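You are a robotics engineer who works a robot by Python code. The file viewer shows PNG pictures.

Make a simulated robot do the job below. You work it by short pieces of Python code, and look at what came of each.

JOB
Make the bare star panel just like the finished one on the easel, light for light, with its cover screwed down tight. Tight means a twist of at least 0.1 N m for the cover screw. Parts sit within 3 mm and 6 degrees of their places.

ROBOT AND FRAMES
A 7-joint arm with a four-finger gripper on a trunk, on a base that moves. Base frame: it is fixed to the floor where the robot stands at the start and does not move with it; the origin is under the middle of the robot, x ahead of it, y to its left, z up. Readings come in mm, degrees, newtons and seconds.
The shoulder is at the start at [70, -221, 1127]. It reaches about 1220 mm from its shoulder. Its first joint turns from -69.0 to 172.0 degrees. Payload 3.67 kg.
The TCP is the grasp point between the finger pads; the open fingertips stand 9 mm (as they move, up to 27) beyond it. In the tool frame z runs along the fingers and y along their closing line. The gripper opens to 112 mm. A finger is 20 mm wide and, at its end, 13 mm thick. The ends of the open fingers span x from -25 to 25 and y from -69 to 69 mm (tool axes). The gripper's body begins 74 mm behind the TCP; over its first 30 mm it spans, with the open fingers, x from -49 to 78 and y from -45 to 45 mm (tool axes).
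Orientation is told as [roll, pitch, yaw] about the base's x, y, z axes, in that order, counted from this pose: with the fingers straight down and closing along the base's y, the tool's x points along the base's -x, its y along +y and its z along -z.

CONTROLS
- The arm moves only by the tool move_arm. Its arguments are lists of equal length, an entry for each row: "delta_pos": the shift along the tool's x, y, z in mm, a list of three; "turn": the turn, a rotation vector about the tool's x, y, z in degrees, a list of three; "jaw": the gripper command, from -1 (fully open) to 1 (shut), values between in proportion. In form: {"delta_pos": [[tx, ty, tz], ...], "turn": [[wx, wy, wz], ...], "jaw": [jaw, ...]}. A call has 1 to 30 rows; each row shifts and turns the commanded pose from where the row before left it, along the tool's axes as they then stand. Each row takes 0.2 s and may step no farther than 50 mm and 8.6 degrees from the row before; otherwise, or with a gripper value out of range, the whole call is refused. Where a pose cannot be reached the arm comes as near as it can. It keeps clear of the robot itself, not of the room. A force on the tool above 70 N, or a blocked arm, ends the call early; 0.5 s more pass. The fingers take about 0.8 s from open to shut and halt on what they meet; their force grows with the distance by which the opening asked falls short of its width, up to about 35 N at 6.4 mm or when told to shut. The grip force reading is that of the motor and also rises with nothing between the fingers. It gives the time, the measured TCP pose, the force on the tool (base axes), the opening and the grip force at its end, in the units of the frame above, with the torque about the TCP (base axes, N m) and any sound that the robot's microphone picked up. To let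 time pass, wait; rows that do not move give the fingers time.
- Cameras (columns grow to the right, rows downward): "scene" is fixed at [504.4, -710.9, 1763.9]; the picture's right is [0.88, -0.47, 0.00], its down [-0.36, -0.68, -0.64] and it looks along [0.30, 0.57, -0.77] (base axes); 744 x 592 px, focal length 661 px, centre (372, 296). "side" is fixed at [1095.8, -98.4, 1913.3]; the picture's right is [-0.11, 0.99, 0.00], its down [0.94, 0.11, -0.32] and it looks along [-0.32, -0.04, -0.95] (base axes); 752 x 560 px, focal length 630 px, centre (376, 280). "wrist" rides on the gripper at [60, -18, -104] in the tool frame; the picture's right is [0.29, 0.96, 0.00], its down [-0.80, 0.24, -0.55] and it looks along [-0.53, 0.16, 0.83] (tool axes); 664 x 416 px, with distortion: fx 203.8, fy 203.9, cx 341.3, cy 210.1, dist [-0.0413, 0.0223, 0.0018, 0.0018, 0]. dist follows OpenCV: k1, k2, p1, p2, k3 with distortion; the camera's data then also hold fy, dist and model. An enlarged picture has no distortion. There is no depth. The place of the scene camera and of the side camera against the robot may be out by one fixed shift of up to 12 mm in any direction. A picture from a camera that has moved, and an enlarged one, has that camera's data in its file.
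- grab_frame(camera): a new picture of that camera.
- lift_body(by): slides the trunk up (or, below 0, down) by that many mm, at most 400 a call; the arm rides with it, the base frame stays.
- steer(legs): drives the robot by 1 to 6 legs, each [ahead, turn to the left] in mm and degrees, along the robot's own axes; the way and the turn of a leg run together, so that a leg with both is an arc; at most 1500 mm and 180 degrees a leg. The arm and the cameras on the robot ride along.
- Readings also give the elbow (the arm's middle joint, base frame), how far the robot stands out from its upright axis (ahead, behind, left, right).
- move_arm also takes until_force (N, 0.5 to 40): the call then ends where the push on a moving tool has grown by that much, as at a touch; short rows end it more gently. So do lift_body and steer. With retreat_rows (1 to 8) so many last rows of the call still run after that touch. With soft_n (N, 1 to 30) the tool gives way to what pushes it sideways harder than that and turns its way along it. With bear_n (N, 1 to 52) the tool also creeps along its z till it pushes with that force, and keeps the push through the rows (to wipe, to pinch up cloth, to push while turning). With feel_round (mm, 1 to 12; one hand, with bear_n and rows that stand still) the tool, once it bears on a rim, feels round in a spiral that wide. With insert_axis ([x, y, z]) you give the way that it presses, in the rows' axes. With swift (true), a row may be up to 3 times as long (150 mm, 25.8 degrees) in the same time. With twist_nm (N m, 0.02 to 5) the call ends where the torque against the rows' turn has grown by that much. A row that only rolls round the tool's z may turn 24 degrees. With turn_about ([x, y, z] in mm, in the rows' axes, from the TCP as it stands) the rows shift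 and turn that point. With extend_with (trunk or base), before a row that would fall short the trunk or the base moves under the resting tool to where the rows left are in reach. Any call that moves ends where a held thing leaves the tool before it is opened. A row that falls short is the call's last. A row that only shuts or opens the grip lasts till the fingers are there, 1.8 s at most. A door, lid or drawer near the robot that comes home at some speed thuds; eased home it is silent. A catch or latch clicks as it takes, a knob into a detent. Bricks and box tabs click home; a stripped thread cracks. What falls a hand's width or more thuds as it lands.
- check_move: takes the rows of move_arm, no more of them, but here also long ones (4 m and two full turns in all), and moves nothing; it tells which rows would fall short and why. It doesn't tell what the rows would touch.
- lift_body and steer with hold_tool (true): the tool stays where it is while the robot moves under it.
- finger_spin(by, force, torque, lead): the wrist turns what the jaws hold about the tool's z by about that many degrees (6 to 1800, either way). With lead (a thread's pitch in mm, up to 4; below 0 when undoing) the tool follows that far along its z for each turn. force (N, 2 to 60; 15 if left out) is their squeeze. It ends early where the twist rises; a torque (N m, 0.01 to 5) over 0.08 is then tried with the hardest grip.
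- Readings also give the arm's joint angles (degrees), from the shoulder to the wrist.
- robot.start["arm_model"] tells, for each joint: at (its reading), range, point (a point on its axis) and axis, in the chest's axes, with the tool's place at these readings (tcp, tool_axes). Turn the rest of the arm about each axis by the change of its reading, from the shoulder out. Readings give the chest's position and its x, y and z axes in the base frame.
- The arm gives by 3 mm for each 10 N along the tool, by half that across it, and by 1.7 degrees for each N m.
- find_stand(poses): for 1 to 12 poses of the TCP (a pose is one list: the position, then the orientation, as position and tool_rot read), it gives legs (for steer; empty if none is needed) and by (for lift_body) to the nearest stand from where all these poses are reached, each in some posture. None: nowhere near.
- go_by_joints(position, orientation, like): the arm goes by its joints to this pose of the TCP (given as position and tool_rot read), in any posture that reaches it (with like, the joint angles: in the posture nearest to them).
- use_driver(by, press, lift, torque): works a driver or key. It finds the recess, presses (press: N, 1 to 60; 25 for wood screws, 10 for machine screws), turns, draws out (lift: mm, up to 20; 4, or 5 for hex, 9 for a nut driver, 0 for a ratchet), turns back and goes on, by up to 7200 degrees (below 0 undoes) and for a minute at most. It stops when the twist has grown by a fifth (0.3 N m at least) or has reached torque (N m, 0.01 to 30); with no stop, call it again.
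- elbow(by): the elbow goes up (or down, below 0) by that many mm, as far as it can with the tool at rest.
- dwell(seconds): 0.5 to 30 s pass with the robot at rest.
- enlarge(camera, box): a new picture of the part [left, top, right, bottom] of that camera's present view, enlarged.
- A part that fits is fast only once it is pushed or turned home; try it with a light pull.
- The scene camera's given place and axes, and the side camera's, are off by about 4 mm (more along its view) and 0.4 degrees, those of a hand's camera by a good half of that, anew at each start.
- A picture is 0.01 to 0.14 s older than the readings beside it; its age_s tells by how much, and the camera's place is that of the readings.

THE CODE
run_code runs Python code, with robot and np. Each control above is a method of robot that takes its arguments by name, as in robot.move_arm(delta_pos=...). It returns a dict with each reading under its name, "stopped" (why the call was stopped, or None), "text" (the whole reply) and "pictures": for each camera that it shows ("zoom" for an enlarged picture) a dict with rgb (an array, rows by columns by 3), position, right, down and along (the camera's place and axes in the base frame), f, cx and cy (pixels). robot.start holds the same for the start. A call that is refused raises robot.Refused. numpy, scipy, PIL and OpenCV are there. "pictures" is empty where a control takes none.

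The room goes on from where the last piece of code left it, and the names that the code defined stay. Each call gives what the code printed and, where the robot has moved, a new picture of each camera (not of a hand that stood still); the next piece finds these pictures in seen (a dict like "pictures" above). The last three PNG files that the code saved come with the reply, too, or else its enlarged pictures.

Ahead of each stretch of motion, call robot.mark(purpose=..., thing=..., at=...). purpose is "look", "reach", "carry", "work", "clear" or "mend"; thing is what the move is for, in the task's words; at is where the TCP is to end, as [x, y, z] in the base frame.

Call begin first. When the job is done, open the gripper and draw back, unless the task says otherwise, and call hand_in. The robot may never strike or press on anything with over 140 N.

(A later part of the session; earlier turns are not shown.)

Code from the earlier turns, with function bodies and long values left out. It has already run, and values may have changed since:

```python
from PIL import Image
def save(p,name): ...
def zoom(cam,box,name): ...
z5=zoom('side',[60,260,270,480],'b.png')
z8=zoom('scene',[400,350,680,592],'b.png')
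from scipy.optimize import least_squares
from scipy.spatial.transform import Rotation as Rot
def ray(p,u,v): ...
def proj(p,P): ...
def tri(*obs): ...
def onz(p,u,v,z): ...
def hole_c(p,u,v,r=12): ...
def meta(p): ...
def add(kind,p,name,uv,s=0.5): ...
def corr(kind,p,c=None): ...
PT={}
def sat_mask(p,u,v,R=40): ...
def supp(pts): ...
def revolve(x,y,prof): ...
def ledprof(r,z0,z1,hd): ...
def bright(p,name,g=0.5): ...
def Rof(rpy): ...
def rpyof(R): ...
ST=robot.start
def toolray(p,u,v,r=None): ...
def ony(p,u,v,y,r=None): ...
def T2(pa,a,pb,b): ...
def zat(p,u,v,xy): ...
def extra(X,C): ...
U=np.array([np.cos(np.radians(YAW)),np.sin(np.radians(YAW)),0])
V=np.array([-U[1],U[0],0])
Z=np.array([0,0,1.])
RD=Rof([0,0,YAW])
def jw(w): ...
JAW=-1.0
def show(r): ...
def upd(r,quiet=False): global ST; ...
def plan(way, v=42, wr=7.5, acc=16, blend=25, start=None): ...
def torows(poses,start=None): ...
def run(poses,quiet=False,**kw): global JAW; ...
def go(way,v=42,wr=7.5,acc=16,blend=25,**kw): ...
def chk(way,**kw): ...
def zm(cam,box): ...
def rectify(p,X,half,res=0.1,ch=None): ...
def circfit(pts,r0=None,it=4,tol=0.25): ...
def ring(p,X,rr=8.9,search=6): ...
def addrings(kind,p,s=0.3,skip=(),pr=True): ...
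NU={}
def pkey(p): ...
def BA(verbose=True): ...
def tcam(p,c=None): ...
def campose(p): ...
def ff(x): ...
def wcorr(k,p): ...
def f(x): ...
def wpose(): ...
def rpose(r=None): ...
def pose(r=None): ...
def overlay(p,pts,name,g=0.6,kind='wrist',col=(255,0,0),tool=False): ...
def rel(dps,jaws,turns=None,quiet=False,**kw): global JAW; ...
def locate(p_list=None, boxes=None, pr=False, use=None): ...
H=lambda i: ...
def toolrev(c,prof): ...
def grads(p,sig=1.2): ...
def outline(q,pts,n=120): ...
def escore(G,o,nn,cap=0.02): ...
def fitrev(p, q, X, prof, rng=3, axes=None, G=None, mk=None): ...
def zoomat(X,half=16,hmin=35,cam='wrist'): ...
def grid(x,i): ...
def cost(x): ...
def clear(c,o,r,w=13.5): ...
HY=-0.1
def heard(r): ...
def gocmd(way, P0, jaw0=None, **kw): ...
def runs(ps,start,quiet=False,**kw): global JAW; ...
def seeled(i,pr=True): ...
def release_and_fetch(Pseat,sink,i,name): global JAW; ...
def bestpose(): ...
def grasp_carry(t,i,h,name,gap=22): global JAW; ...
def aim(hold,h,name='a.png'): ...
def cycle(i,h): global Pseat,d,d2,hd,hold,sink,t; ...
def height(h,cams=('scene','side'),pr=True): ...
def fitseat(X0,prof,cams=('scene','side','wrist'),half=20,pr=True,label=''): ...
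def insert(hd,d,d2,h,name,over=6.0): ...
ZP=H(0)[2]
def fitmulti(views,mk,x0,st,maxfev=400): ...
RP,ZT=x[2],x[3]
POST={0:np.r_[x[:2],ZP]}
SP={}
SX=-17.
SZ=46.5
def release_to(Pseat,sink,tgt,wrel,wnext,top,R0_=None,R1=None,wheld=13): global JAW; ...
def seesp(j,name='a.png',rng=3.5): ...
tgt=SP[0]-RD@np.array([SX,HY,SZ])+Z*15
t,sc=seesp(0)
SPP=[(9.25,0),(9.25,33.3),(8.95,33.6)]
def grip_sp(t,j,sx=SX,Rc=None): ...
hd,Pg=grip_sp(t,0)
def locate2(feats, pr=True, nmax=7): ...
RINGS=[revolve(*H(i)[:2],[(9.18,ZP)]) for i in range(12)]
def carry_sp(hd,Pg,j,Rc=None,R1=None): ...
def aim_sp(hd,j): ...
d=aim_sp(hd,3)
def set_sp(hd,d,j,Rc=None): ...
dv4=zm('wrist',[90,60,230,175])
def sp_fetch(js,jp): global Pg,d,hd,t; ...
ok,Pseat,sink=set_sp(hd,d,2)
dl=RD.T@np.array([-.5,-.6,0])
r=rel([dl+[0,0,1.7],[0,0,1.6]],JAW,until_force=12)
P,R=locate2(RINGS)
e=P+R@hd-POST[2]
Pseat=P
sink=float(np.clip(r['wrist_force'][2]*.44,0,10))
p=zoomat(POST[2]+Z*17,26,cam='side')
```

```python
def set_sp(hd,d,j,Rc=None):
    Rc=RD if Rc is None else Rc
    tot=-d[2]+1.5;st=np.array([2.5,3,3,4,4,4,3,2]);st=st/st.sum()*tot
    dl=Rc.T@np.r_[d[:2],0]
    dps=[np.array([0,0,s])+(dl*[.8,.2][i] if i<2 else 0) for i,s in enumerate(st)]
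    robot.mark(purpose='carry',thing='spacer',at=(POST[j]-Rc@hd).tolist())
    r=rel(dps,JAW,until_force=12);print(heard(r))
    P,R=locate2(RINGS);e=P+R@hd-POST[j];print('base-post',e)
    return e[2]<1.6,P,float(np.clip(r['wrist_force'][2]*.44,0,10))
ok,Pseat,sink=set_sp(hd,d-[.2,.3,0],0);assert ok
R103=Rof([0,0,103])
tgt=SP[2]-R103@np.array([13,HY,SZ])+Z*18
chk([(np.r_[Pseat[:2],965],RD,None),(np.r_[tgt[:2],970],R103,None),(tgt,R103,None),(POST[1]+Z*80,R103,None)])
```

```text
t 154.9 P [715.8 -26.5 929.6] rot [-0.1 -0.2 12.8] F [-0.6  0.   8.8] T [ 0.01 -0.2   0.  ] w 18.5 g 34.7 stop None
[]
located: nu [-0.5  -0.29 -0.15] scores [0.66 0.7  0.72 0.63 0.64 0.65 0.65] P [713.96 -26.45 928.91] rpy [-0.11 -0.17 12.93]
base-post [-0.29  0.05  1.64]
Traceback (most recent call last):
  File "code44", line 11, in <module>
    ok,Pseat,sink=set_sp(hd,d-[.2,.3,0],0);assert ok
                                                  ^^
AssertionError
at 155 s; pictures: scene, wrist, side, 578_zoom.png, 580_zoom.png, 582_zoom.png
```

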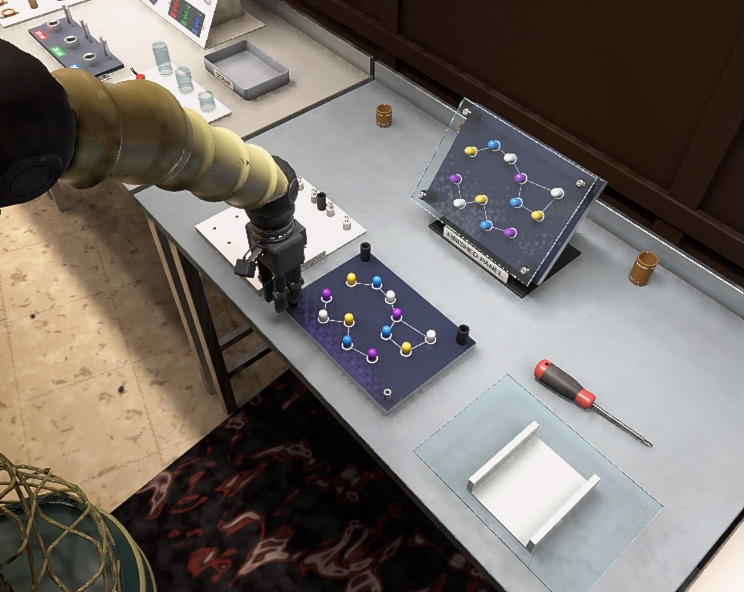

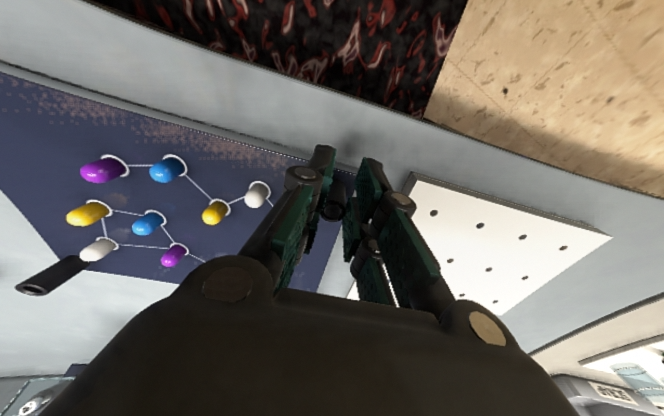

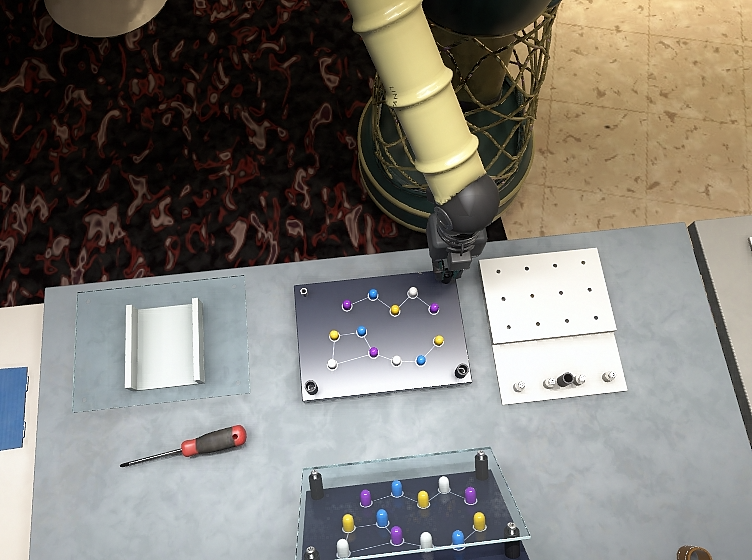

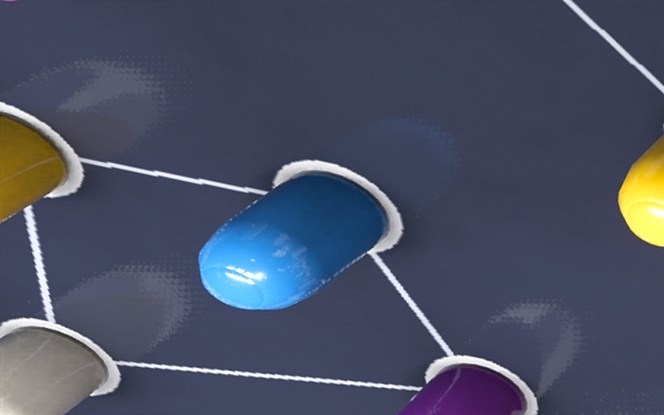

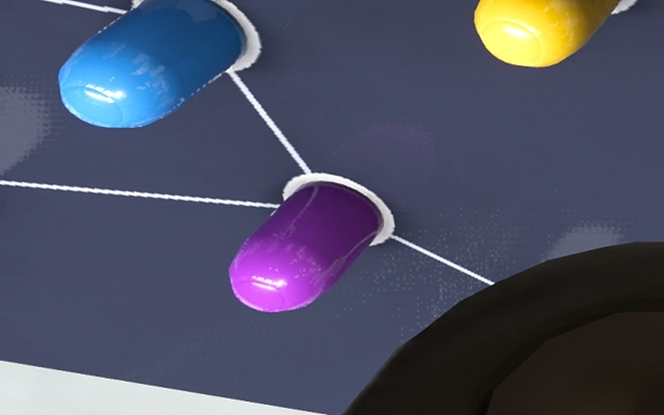

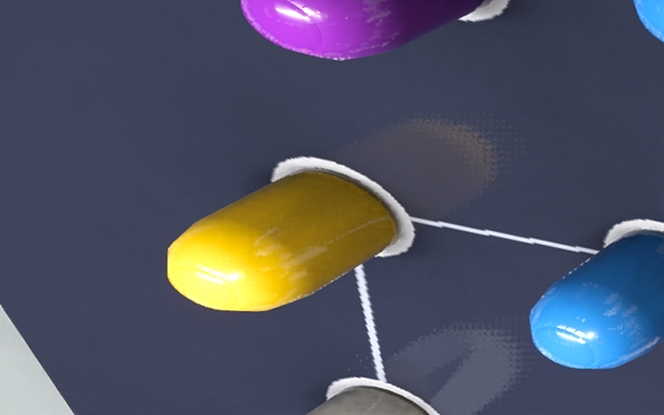

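```python
R103=Rof([0,0,103])
tgt=SP[2]-R103@np.array([13,HY,SZ])+Z*18
chk([(np.r_[Pseat[:2],965],RD,None),(np.r_[tgt[:2],970],R103,None),(tgt,R103,None),(POST[1]+Z*80,R103,None)])
robot.mark(purpose='reach',thing='spacer',at=(tgt-Z*18).tolist())
r=release_to(Pseat,sink,tgt,29,31,965,R1=R103,wheld=18)
print(r['joint angles'],r['elbow'])
t,sc=seesp(2,'a.png',rng=5)
fitseat(POST[0],SPP,cams=('scene','side'),half=26,label='spacer on p0')
p=zoomat(POST[0]+Z*17,26,cam='scene');overlay(p,[revolve(*POST[0][:2],[(a,ZP+b) for a,b in SPP])],'b.png',kind='scene')
```

```text
every row is in reach
t 159.1 P [883.4 197.3 932.9] rot [  0.    0.1 103.1] F [-0.2 -0.3  0.2] T [-0.06 -0.03 -0.02] w 31.4 g 0.0 stop None
[110.5, -6.7, 51.1, 57.0, -48.1, -70.8, -54.2] [558.6, -133.2, 1287.5]
spacer 2 in tool [10.79  0.7  63.49] score 0.72 vs map [-1.    1.7  -0.12] rpy [  0.06   0.05 103.17]
spacer on p0 dx dy dz tiltx tilty [ 0.03  0.1   0.19  0.14 -0.47] 0.71
at 159 s; pictures: scene, wrist, side, a.png, b.png
```

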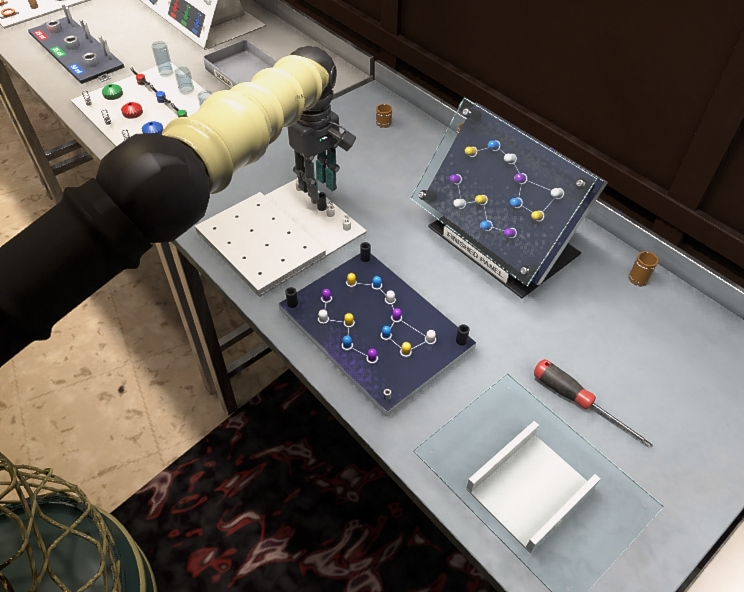

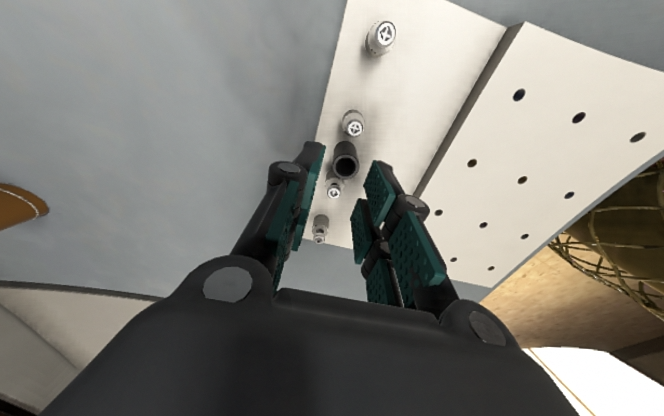

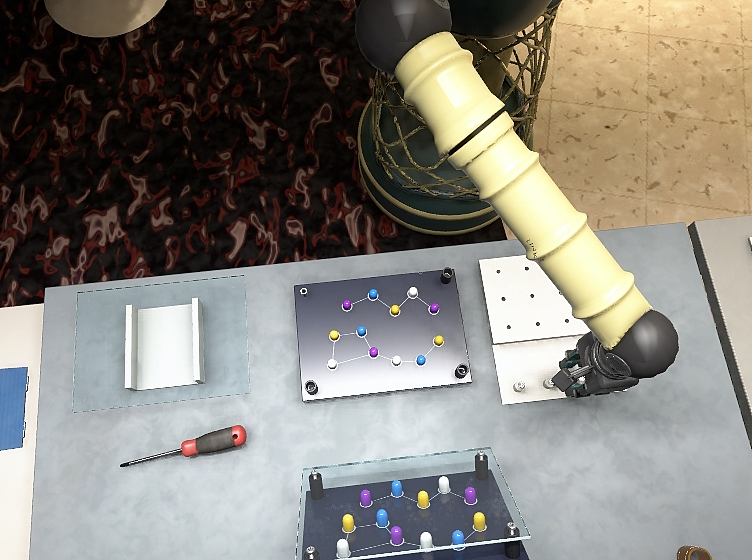

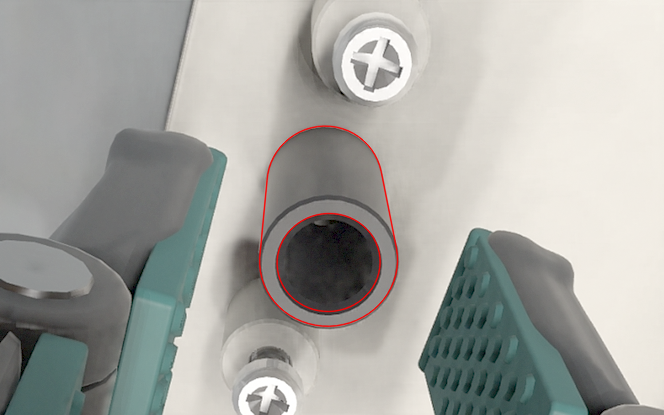

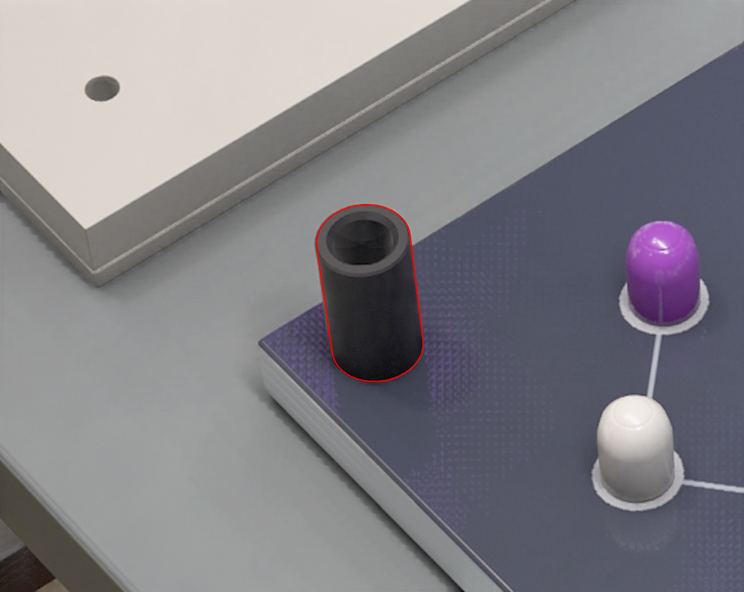

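```python
sv=[zoomat(PT[f'sc{j}']-Z*12,20) for j in range(4)]
tv=zm('wrist',[440,60,664,215])
Image.fromarray(np.vstack([np.hstack([sv[0]['rgb'],sv[1]['rgb']]),np.hstack([sv[2]['rgb'],sv[3]['rgb']])])).save('b.png')
hd,Pg=grip_sp(t,2,sx=13,Rc=R103);assert 17.5<ST['gripper_width']<20.5 and abs(hd[0]-13)<2
carry_sp(hd,Pg,1,Rc=R103);d=aim_sp(hd,1)
print(ST['joint angles'],ST['elbow'])
```

```text
t 160.9 P [881.1 199.4 915.7] rot [  0.1   0.2 103.1] F [ 0.6 -0.3  1.1] T [-0.01 -0.02 -0.05] w 18.3 g 34.9 stop None
hold [13.2  -0.34 46.64] 0.569183005946637
t 164.8 P [ 783.  -248.5  950.4] rot [  0.1   0.1 103.1] F [-0.3 -0.1 -1. ] T [-0.03  0.    0.02] w 18.3 g 34.9 stop None
located: nu [ 0.03 -0.56  0.67] scores [0.74 0.67 0.71 0.7  0.17 0.67 0.67] P [ 784.45 -251.21  950.07] rpy [ -0.     0.15 103.11]
d [ -1.59   3.32 -23.05] post seen off by [1.8  0.55 0.  ] 0.33 hold now [13.1  -0.34 46.64] 0.57
[127.9, 35.6, 38.2, 97.5, -60.1, -62.7, -62.6] [431.2, -505.9, 1373.8]
at 165 s; pictures: scene, wrist, side, b.png, a.png
```

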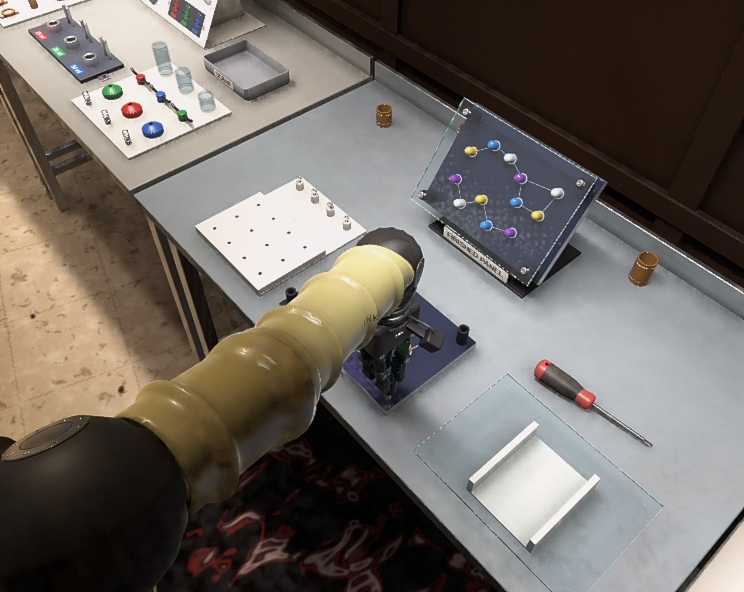

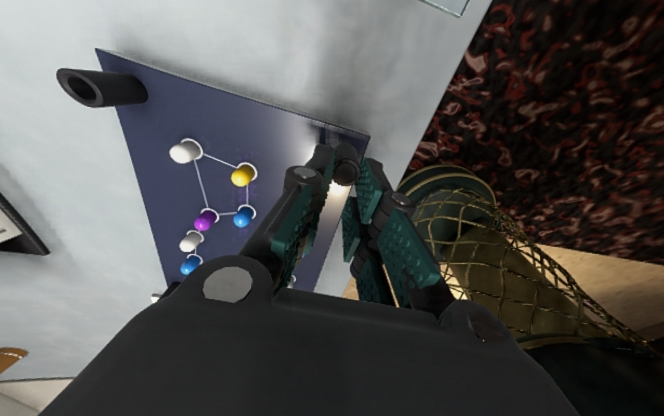

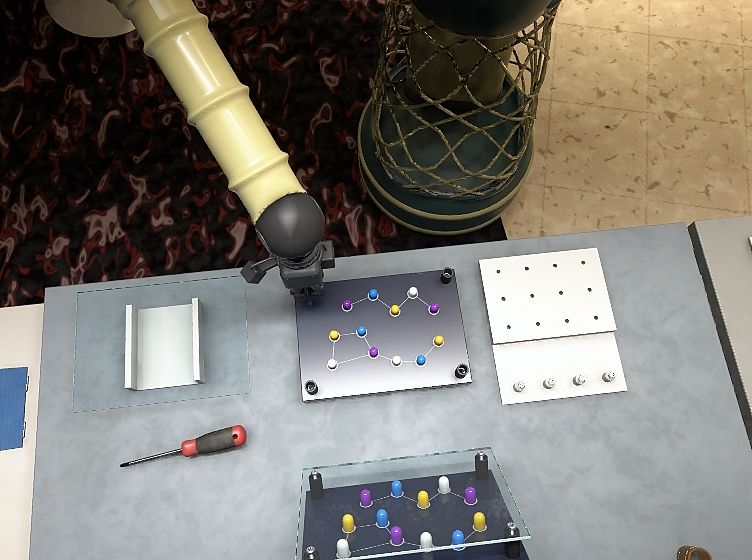

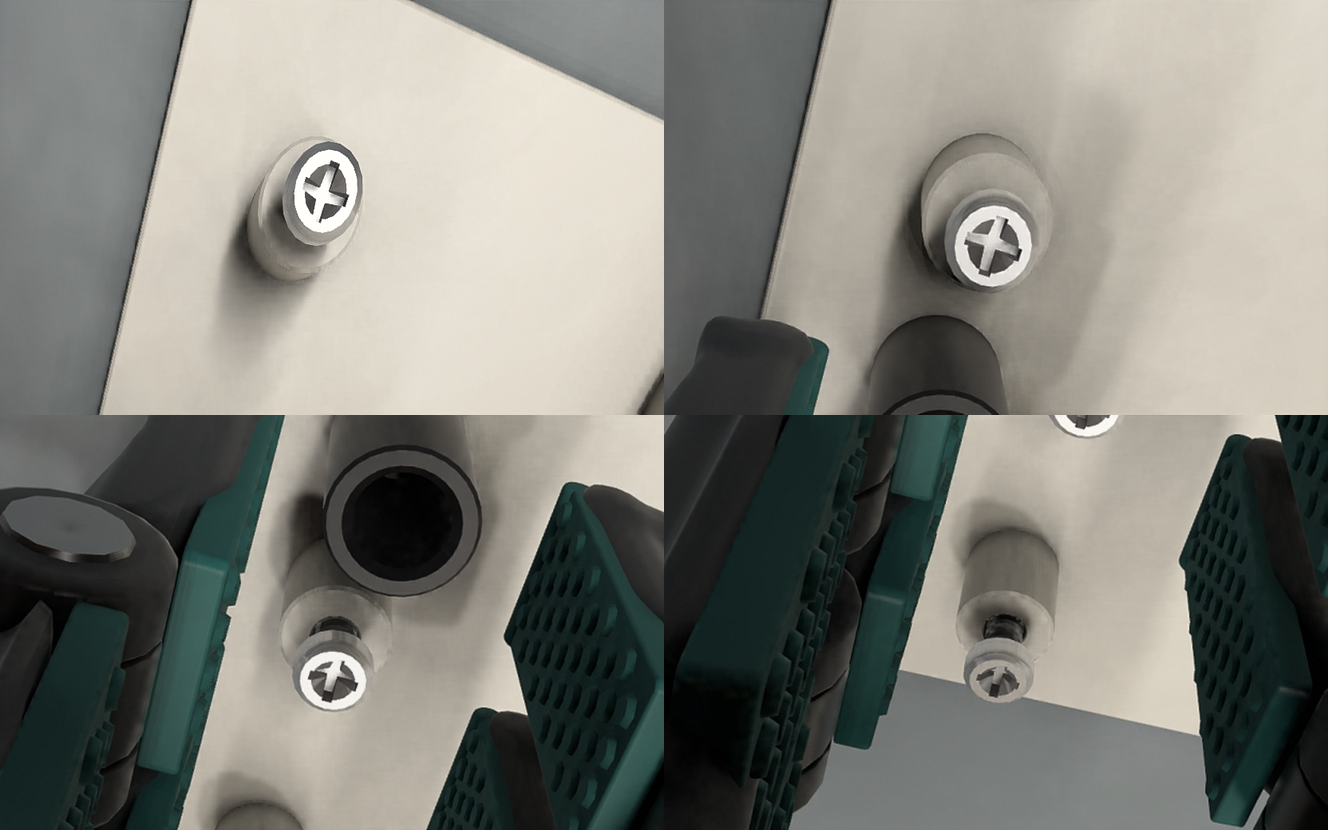

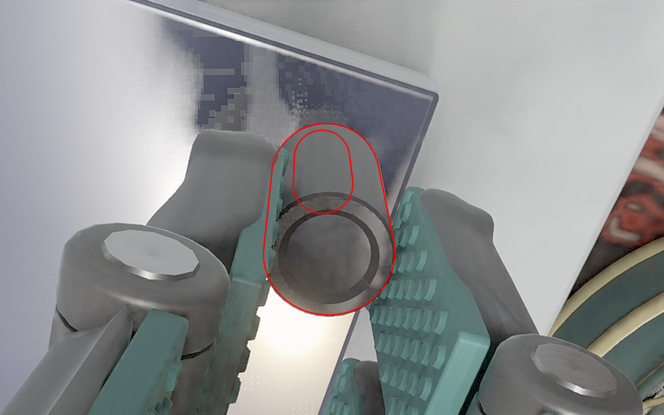

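```python
P,R=campose(corr('wrist',robot.grab_frame(camera='wrist')['pictures']['wrist'],NU[pkey(robot.grab_frame(camera='wrist')['pictures']['wrist'])]))
p=zoomat(POST[1]+Z*28,28)
pan=np.array([POST[0]+18*(-U+V),POST[1]+18*(-U-V),POST[1]+18*(-U-V)+60*U,POST[1]+18*(-U-V)+60*U+V*5])
overlay(p,[pan],'a.png',g=.5)
p=zoomat(POST[1]+Z*25,26,cam='scene');overlay(p,[P+toolrev(hd,SPP)@R.T,revolve(*POST[1][:2],[(RP,ZP),(RP,ZT)])],'b.png',kind='scene',g=.5)
```

```text
at 165 s; pictures: a.png, b.png
```

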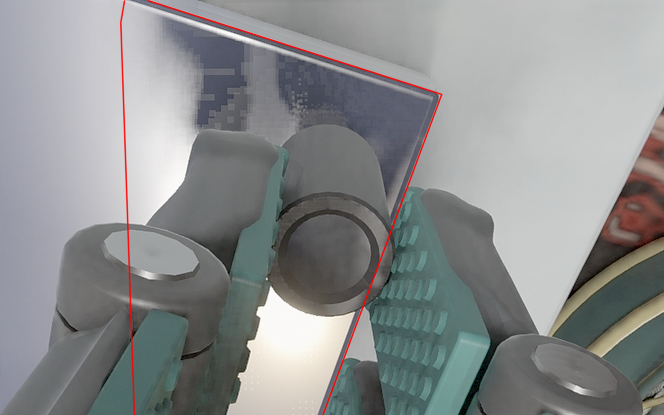

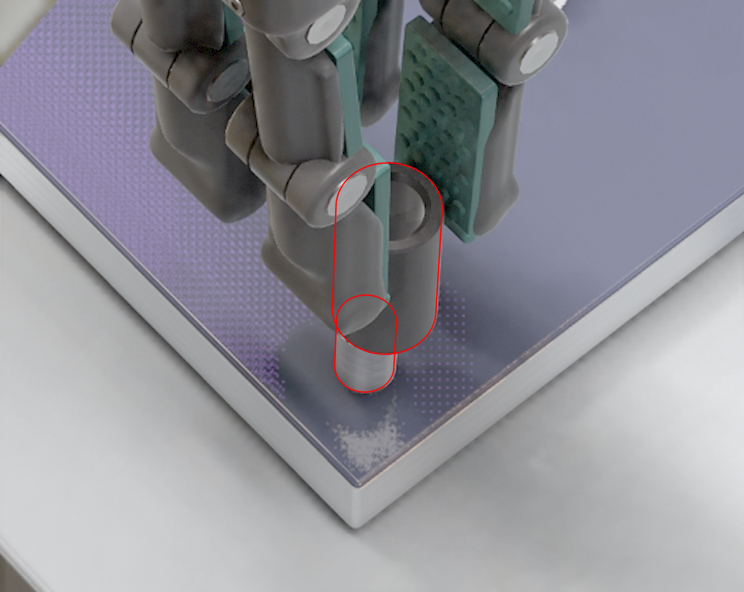

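```python
ok,Pseat,sink=set_sp(hd,d,1,Rc=R103);print(ok)
p=zoomat(POST[1]+Z*17,26,cam='scene');overlay(p,[revolve(*POST[1][:2],[(a,ZP+b) for a,b in SPP])],'a.png',kind='scene',g=.5)
cs=zm('side',[60,265,265,420]);save(cs,'b.png')
cc=zm('scene',[405,365,675,592]);save(cc,'c.png')
```

```text
t 166.6 P [ 782.3 -245.6  928.5] rot [  0.1   0.4 103.1] F [-0.5 -0.7  7.9] T [-0.05 -0.04  0.  ] w 18.3 g 34.6 stop None
[]
located: nu [-1.59 -0.3  -1.72] scores [0.73 0.68 0.71 0.67 0.63] P [ 782.99 -247.36  927.95] rpy [  0.08   0.42 103.09]
base-post [0.11 0.3  1.  ]
True
at 167 s; pictures: scene, wrist, side, a.png, b.png, c.png
```

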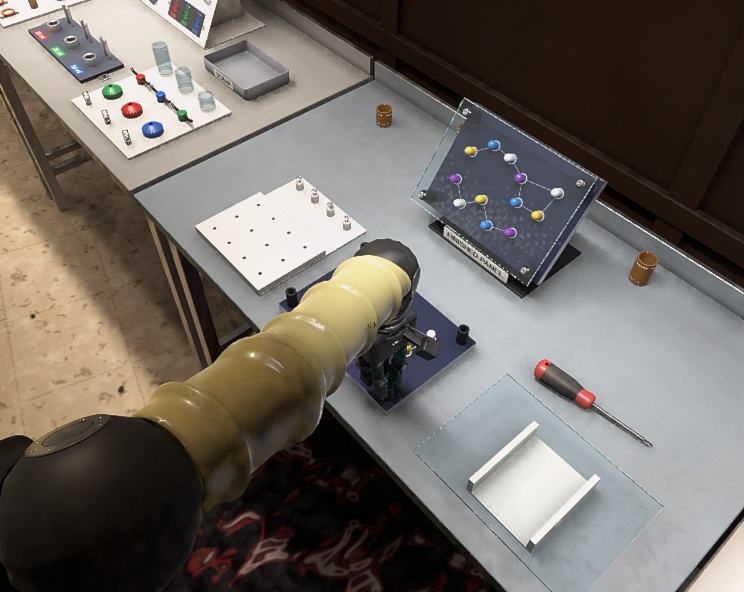

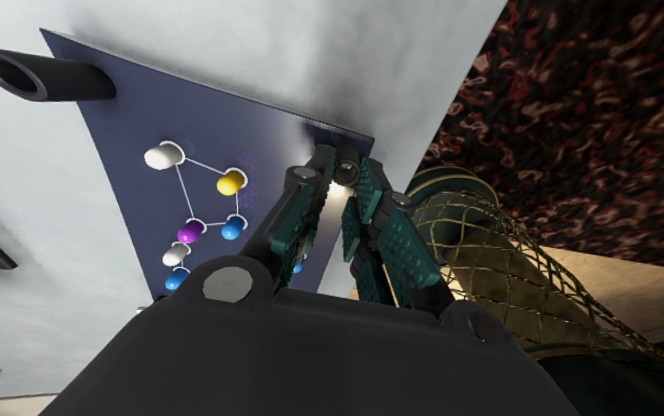

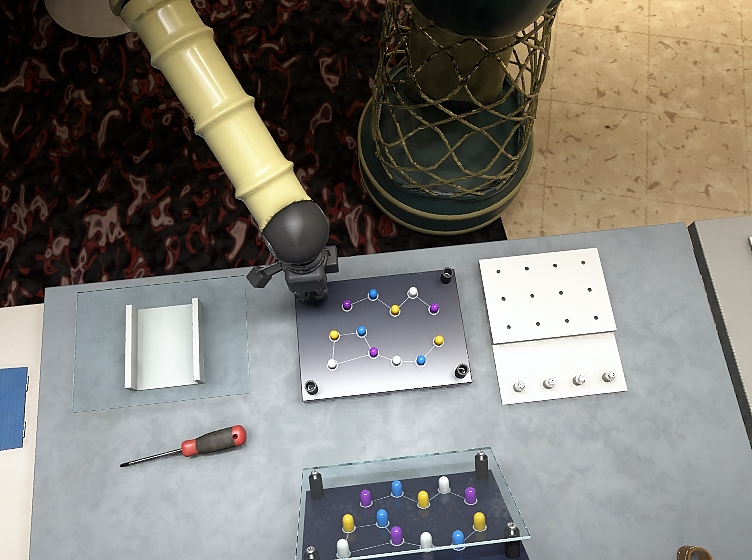

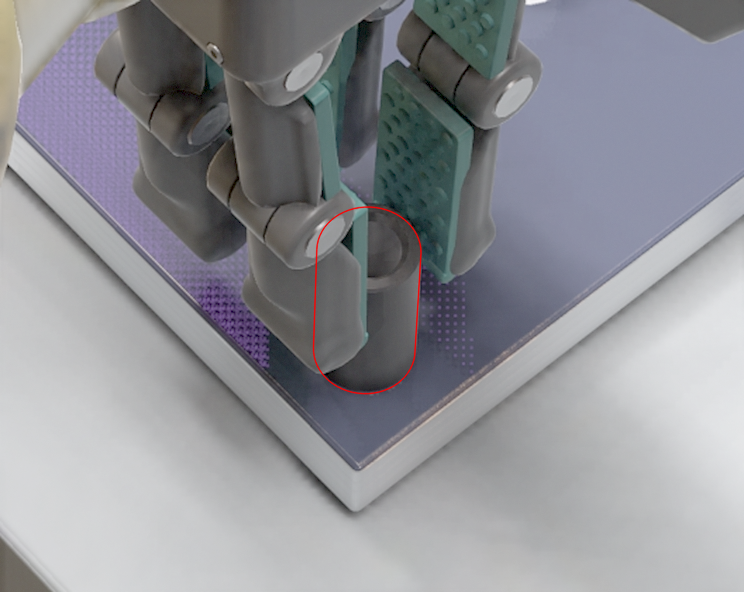

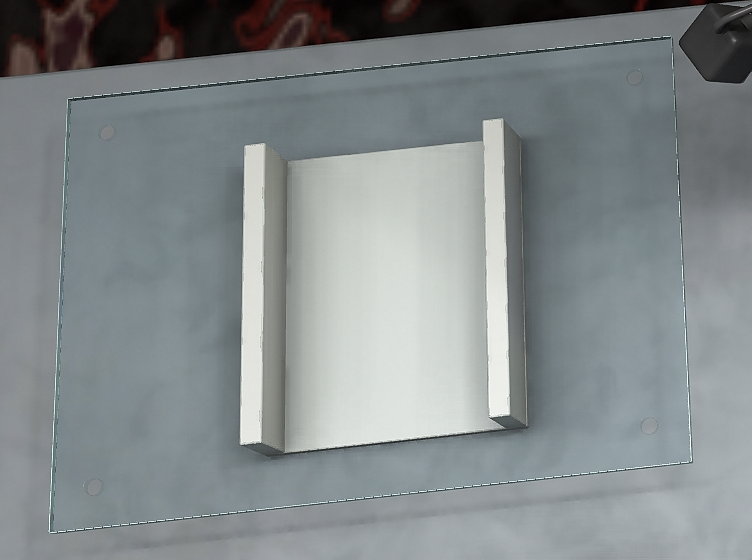

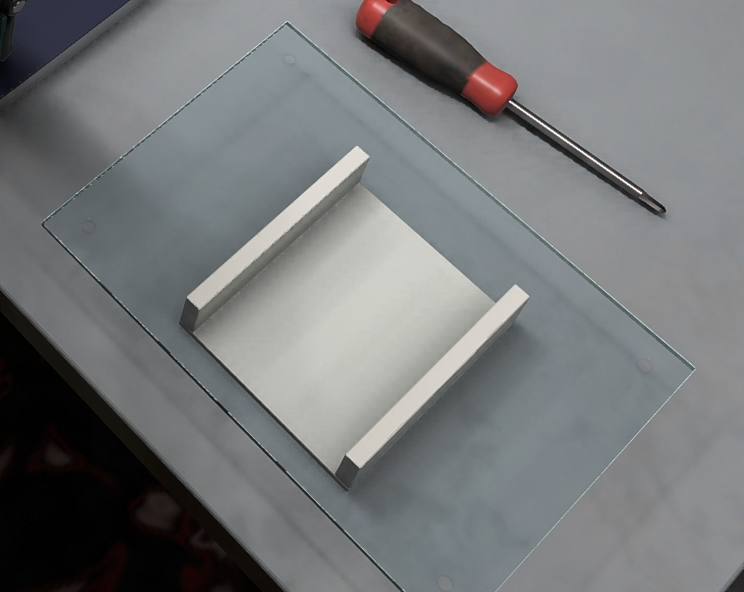

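```python
def uvz(X): return np.array([X@U,X@V,X[2]])
def W(u,v,z): return u*U+v*V+z*Z
for a,b in [((671,37),(42,225)),((692,462),(288,22)),((49,533),(694,369)),((633,77),(88,227)),((649,425),(290,59)),((94,486),(644,365)),((107,133),(445,583))]:
    X,e=T2(cs,a,cc,b);print('cover',uvz(X),np.round(e[0],2))
for a,b in [((503,119),(189,294)),((483,120),(198,303)),((510,415),(359,146)),((490,417),(369,154)),((265,143),(347,453)),((245,145),(358,466)),((261,442),(517,285)),((240,444),(529,297)),((527,428),(359,183))]:
    X,e=T2(cs,a,cc,b);print('rail',uvz(X),np.round(e[0],2))
S0=robot.start['pictures']
for a in [(44,288),(240,267),(480,242),(688,223)]: print('edge side',uvz(onz(corr('side',S0['side']),*a,864.4)))
for a in [(0,77),(350,42),(700,6)]: print('edge side zoom',uvz(onz(corr('side',cs),*a,864.4)))
for a in [(135,194),(500,574)]: print('edge scene',uvz(onz(corr('scene',S0['scene']),*a,864.4)))
for a in [(0,290),(280,592)]: print('edge scene zoom',uvz(onz(corr('scene',cc),*a,864.4)))
print([uvz(POST[j]) for j in range(4)])
print(uvz(T2(z5,(262,524),z8,(647,236))[0]),uvz(T2(z5,(419,484),z8,(503,133))[0]),uvz(T2(z5,(555,449),z8,(390,34))[0]))
p=zm('side',[215,265,265,305]);save(p,'a.png');hA=p
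p=zm('scene',[405,430,460,475]);save(p,'b.png');hB=p
save(dv4,'c.png')
```

```text
cover [ 669.1  -529.31  898.58] 0.32
cover [ 869.56 -528.91  899.65] 0.47
cover [ 868.97 -808.77  900.01] 0.45
cover [ 687.09 -547.25  899.72] 0.12
cover [ 851.05 -547.    899.78] 0.38
cover [ 850.78 -790.31  900.18] 0.02
cover [ 687.49 -790.64  899.26] 0.1
rail [ 700.93 -609.    898.35] 0.65
rail [ 700.56 -616.88  900.39] 0.32
rail [ 839.23 -609.52  896.19] 0.79
rail [ 839.1  -617.42  897.72] 0.12
rail [ 700.09 -718.98  897.53] 0.61
rail [ 699.69 -727.45  897.61] 0.17
rail [ 838.89 -719.55  896.14] 0.53
rail [ 838.5  -728.33  896.14] 0.0
rail [ 840.27 -614.07  859.14] 3.84
edge side [ 641.41 -882.87  864.4 ]
edge side [ 640.13 -541.74  864.4 ]
edge side [ 639.88 -112.95  864.4 ]
edge side [644.8  267.46 864.4 ]
edge side zoom [ 641.04 -858.08  864.4 ]
edge side zoom [ 641.71 -690.18  864.4 ]
edge side zoom [ 641.85 -520.39  864.4 ]
edge scene [643.04 262.22 864.4 ]
edge scene [ 648.59 -720.07  864.4 ]
edge scene zoom [ 638.07 -531.73  864.4 ]
edge scene zoom [ 636.48 -739.13  864.4 ]
[array([ 707.53, -187.03,  880.41]), array([ 707.4 , -430.97,  880.41]), array([ 871.37, -186.94,  880.41]), array([ 871.01, -430.61,  880.41])]
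[ 956.49 -744.89  866.72] [ 943.71 -645.03  873.89] [ 934.1  -555.91  894.  ]
at 167 s; pictures: a.png, b.png, c.png
```

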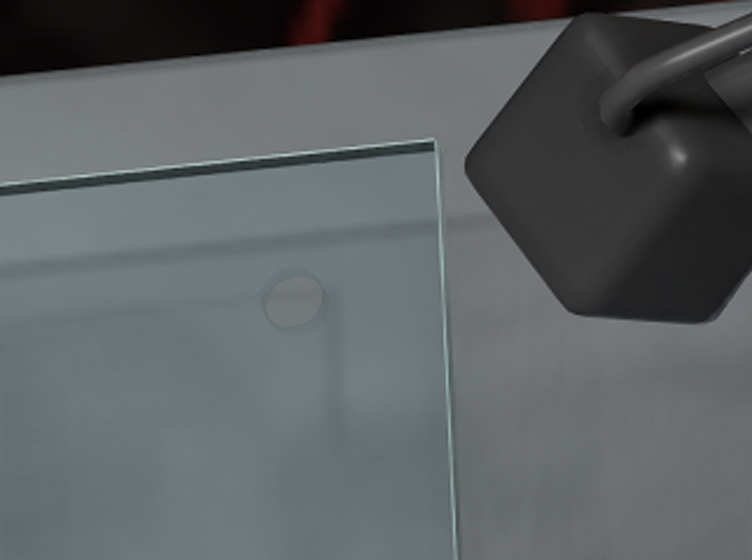

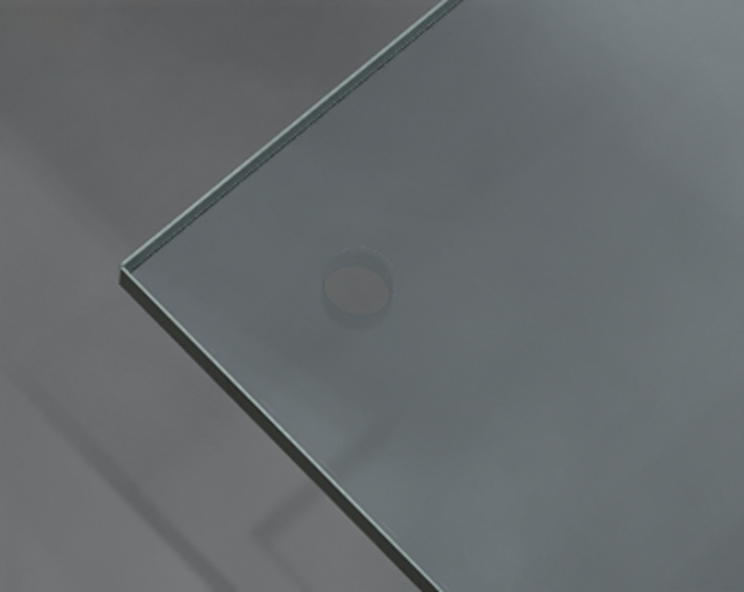

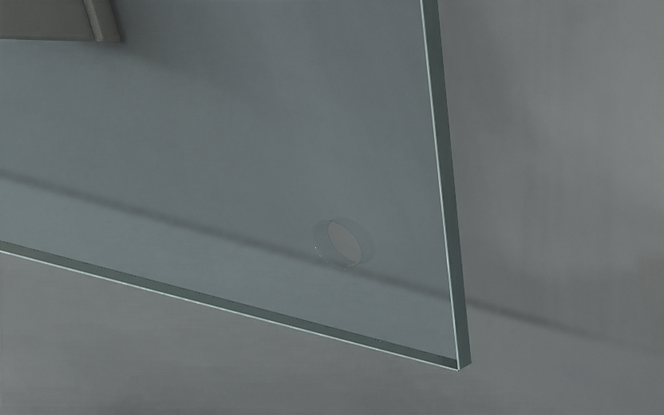

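```python
RH=np.array([-V,-Z,U]).T
for z in (0,400,800,1100): print(z,onz(corr('side',S0['side']),105,36,z))
pre=W(625,-669+-2.3,900)
way=[(np.r_[Pseat[:2],975],R103,None),(W(625,-620,985),Rot.from_matrix(R103).as_matrix()@Rot.from_rotvec(Rot.from_matrix(R103.T@RH).as_rotvec()*.8).as_matrix(),jw(18)),(pre+Z*35,RH,None),(pre,RH,None)]
print(np.degrees(Rot.from_matrix(R103.T@RH).as_rotvec()))
chk(way+[(pre+U*42,RH,None),(pre+U*42+Z*50,RH,None),(W(687,-309,950),RH,None),(W(687,-309,915),RH,None),(W(620,-309,915),RH,None)])
```

```text
0 [ -372.99 -1273.37     0.  ]
400 [  -66.23 -1028.71   400.  ]
800 [ 240.54 -784.05  800.  ]
1100 [ 470.61 -600.56 1100.  ]
[90.  0.  0.]
would fall short: row 7, 8, 9, 10, 11, 12, 13, 14, 15, 16 (row 7: joint 5 at its end (1 is at the shoulder); short by 22.0 mm and 7.0 degrees; another posture of the arm reaches the last pose; with extend_with the robot looks for a place from which the rows are in reach)
at 167 s; pictures: scene, wrist, side
```

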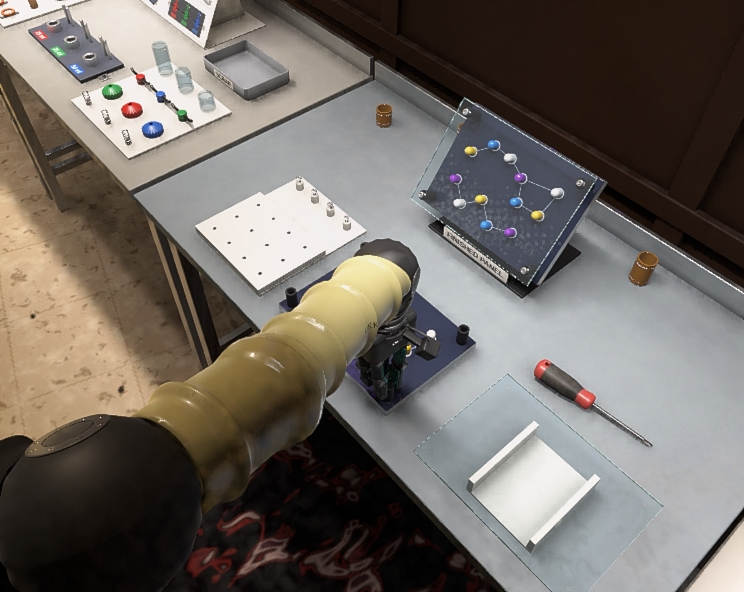

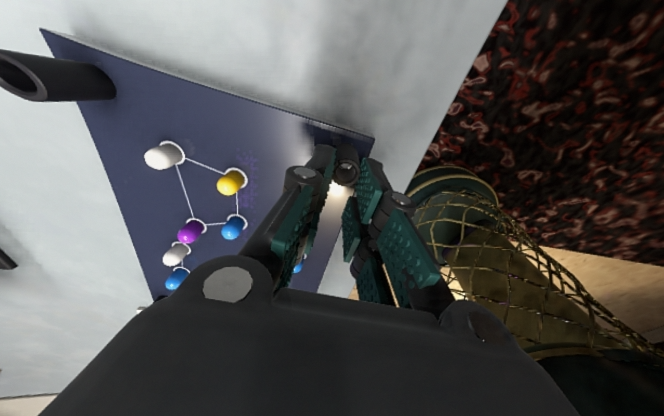

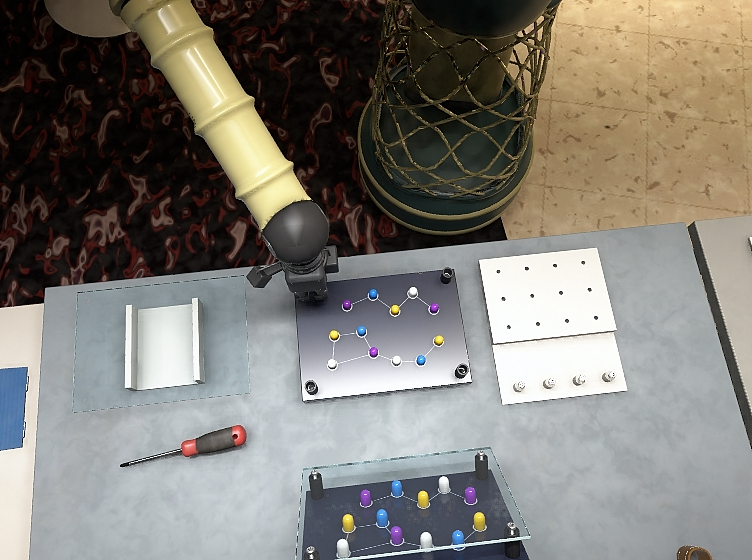

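```python
AM=robot.start['arm_model'];Q0=np.array(AM['at']);RG=np.array(AM['range']);JP=np.array(AM['point']);JA=np.array(AM['axis']);JA/=np.linalg.norm(JA,axis=1)[:,None]
def fk(q,chest=None,full=False):
    chest=np.array([0.3,0.4,1130.6+3]) if chest is None else chest
    R=np.eye(3);t=np.zeros(3);pts=[]
    for i in range(7):
        pts.append(R@JP[i]+t+chest)
        Ri=Rot.from_rotvec(JA[i]*np.radians(q[i]-Q0[i])).as_matrix()
        t=t+R@(JP[i]-Ri@JP[i]);R=R@Ri
    P=R@np.array(AM['tcp'])+t+chest;Rt=R@np.array(AM['tool_axes']).T
    return (P,Rt,np.array(pts)) if full else (P,Rt)
qn=np.array(ST['joint angles']);P,R,pts=fk(qn,full=True);print(qn,P,rpyof(R),ST['position'],pts[3],ST['elbow'],ST['chest position'])
def ik(P,R,q0,wt=0.02,chest=None):
    def f(q):
        p,r=fk(q,chest);return np.r_[p-P,np.degrees(Rot.from_matrix(r@R.T).as_rotvec())*5,wt*(q-q0)]
    s=least_squares(f,np.clip(q0,RG[:,0]+1,RG[:,1]-1),bounds=(RG[:,0],RG[:,1]));return s.x,np.linalg.norm(s.fun[:6])
for q0 in ([120,30,20,100,-20,40,-80],[120,30,0,100,0,40,-90],[100,45,40,100,-60,30,-60],[120,30,20,100,160,-40,100],[60,40,40,100,0,30,-90]):
    for nm,T in (('pre',pre+Z*60),('grip',pre+U*42),('place',W(687,-309,915)),('out',W(630,-309,930))):
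        q,e=ik(T,RH,np.array(q0,float));print(nm,q.round(0),round(e,1),fk(q,full=True)[2][3].round(0))
    print()
```

```text
[126.3  35.2  38.1  97.9 -61.5 -61.2 -61.5] [ 782.15 -244.64  926.2 ] [  0.14   0.34 103.11] [782.3, -245.6, 928.5] [ 440.39 -502.78 1365.63] [438.2, -504.2, 1361.9] [-0.9, -0.3, 1131.1]
pre [140.  44. -15. 114. -57.  66. -91.] 0.0 [ 334. -587. 1392.]
grip [129.  46.  -6. 107. -56.  66. -93.] 0.0 [ 373. -595. 1330.]
place [ 122.   18.   14.  128.  -19.   88. -112.] 0.0 [ 511. -375. 1362.]
out [ 124.   20.   13.  136.  -21.   93. -115.] 0.0 [ 497. -395. 1373.]

pre [138.  39. -18. 114. -55.  71. -87.] 0.0 [ 362. -554. 1405.]
grip [128.  38. -11. 107. -52.  72. -88.] 0.0 [ 413. -548. 1349.]
place [ 123.   14.   11.  128.  -17.   89. -108.] 0.0 [ 515. -337. 1375.]
out [ 125.   16.   10.  136.  -19.   94. -110.] 0.0 [ 503. -359. 1386.]

pre [ 114.   87.   45.  114.  -60.   24. -125.] 0.0 [ 128. -739. 1127.]
grip [ 117.   75.   30.  107.  -65.   38. -113.] 0.0 [ 223. -718. 1171.]
place [ 116.   32.   25.  128.  -24.   82. -127.] 0.0 [ 488. -482. 1301.]
out [ 119.   35.   23.  136.  -26.   86. -129.] 0.0 [ 468. -507. 1308.]

pre [140.  44. -15. 114. 123. -66.  89.] 0.0 [ 334. -587. 1392.]
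grip [129.  46.  -6. 107. 124. -66.  87.] 0.0 [ 373. -595. 1330.]
place [122.  18.  14. 128. 161. -88.  68.] 0.0 [ 511. -375. 1362.]
out [124.  20.  13. 136. 159. -93.  65.] 0.0 [ 497. -395. 1373.]

pre [  91.   88.   69.  114.  -60.   23. -127.] 0.0 [ 125. -740. 1117.]
grip [  92.   80.   61.  107.  -66.   30. -119.] 0.0 [ 192. -728. 1116.]
place [ 104.   46.   43.  128.  -28.   74. -144.] 0.0 [ 444. -579. 1196.]
out [ 103.   52.   44.  136.  -30.   76. -149.] 0.0 [ 409. -614. 1183.]
at 167 s; pictures: none, as the robot has not moved
```

```python
up=np.r_[Pseat[:2],980]-U*10
qa,e=ik(up,R103,qn)
qb,e=ik(pre+Z*45,RH,np.array([125,45,10,110,-58,55,-95.]));print(qa,qb)
jp=[]
for s in np.linspace(0,1,21):
    P,R,pts=fk(qa+(qb-qa)*s,full=True);jp.append((P,R,jw(20)))
    print(round(s,2),uvz(P).round(0),'tip',uvz(P+R[:,2]*27).round(0),'wrist',uvz(pts[5]).round(0),'elbow',pts[3].round(0))
rows=torows([(up,R103,JAW)]+jp[1:]+[(pre,RH,jw(18)),(pre+U*42,RH,jw(18)),(pre+U*42+Z*50,RH,jw(18)),(W(687,-309,950),RH,jw(18)),(W(687,-309,915),RH,jw(18))],(Pseat,R103))
print(np.linalg.norm(rows['delta_pos'],axis=1).round(0),np.linalg.norm(rows['turn'],axis=1).round(1))
print(robot.check_move(**rows)['text'])
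```

```text
[130.46  36.74  39.02  98.79 -59.47 -65.03 -62.38] [141.19  52.72  -9.99 113.15 -60.15  59.12 -96.94]
0.0 [ 697. -417.  980.] tip [ 697. -417.  953.] wrist [ 697. -417. 1201.] elbow [ 416. -514. 1387.]
0.05 [ 704. -426.  967.] tip [ 706. -425.  940.] wrist [ 689. -434. 1188.] elbow [ 411. -521. 1387.]
0.1 [ 711. -436.  955.] tip [ 715. -434.  928.] wrist [ 680. -451. 1174.] elbow [ 405. -528. 1386.]
0.15 [ 717. -446.  945.] tip [ 723. -443.  919.] wrist [ 670. -468. 1160.] elbow [ 400. -535. 1385.]
0.2 [ 722. -456.  936.] tip [ 730. -453.  910.] wrist [ 660. -484. 1146.] elbow [ 394. -542. 1384.]
0.25 [ 727. -467.  928.] tip [ 736. -463.  903.] wrist [ 648. -500. 1133.] elbow [ 388. -548. 1383.]
0.3 [ 730. -479.  922.] tip [ 741. -474.  898.] wrist [ 636. -516. 1119.] elbow [ 382. -555. 1381.]
0.35 [ 732. -491.  918.] tip [ 745. -486.  895.] wrist [ 623. -531. 1106.] elbow [ 376. -562. 1380.]
0.4 [ 733. -503.  914.] tip [ 748. -498.  892.] wrist [ 610. -546. 1093.] elbow [ 370. -568. 1378.]
0.45 [ 733. -516.  912.] tip [ 750. -510.  891.] wrist [ 596. -560. 1080.] elbow [ 364. -575. 1376.]
0.5 [ 732. -529.  911.] tip [ 750. -524.  892.] wrist [ 581. -574. 1067.] elbow [ 358. -581. 1374.]
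0.55 [ 729. -543.  911.] tip [ 748. -537.  893.] wrist [ 565. -587. 1054.] elbow [ 352. -587. 1372.]
0.6 [ 724. -557.  912.] tip [ 745. -552.  896.] wrist [ 549. -599. 1041.] elbow [ 345. -593. 1370.]
0.65 [ 718. -571.  913.] tip [ 740. -566.  899.] wrist [ 533. -611. 1028.] elbow [ 339. -599. 1368.]
0.7 [ 710. -585.  916.] tip [ 734. -581.  904.] wrist [ 516. -622. 1016.] elbow [ 332. -605. 1366.]
0.75 [ 700. -600.  920.] tip [ 725. -596.  909.] wrist [ 498. -632. 1003.] elbow [ 326. -611. 1363.]
0.8 [ 689. -615.  924.] tip [ 714. -611.  916.] wrist [ 480. -642.  991.] elbow [ 319. -617. 1360.]
0.85 [ 676. -629.  929.] tip [ 702. -627.  922.] wrist [ 461. -650.  979.] elbow [ 313. -623. 1358.]
0.9 [ 661. -644.  934.] tip [ 687. -642.  930.] wrist [ 442. -658.  968.] elbow [ 306. -628. 1355.]
0.95 [ 644. -658.  939.] tip [ 671. -657.  937.] wrist [ 423. -665.  956.] elbow [ 299. -634. 1352.]
1.0 [ 625. -671.  945.] tip [ 652. -671.  945.] wrist [ 404. -671.  945.] elbow [ 293. -639. 1348.]
[ 53.  17.  16.  16.  15.  14.  13.  13.  13.  13.  13.  14.  15.  16.  17.  18.  19.  20.  21.  23.  24.  45.  42.  50. 363.  35.] [0.  4.5 4.5 4.5 4.5 4.6 4.6 4.6 4.6 4.6 4.6 4.7 4.7 4.7 4.7 4.8 4.8 4.8 4.9 4.9 5.  0.  0.  0.  0.  0. ]
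every row is in reach
at 167 s; pictures: scene, wrist, side
```

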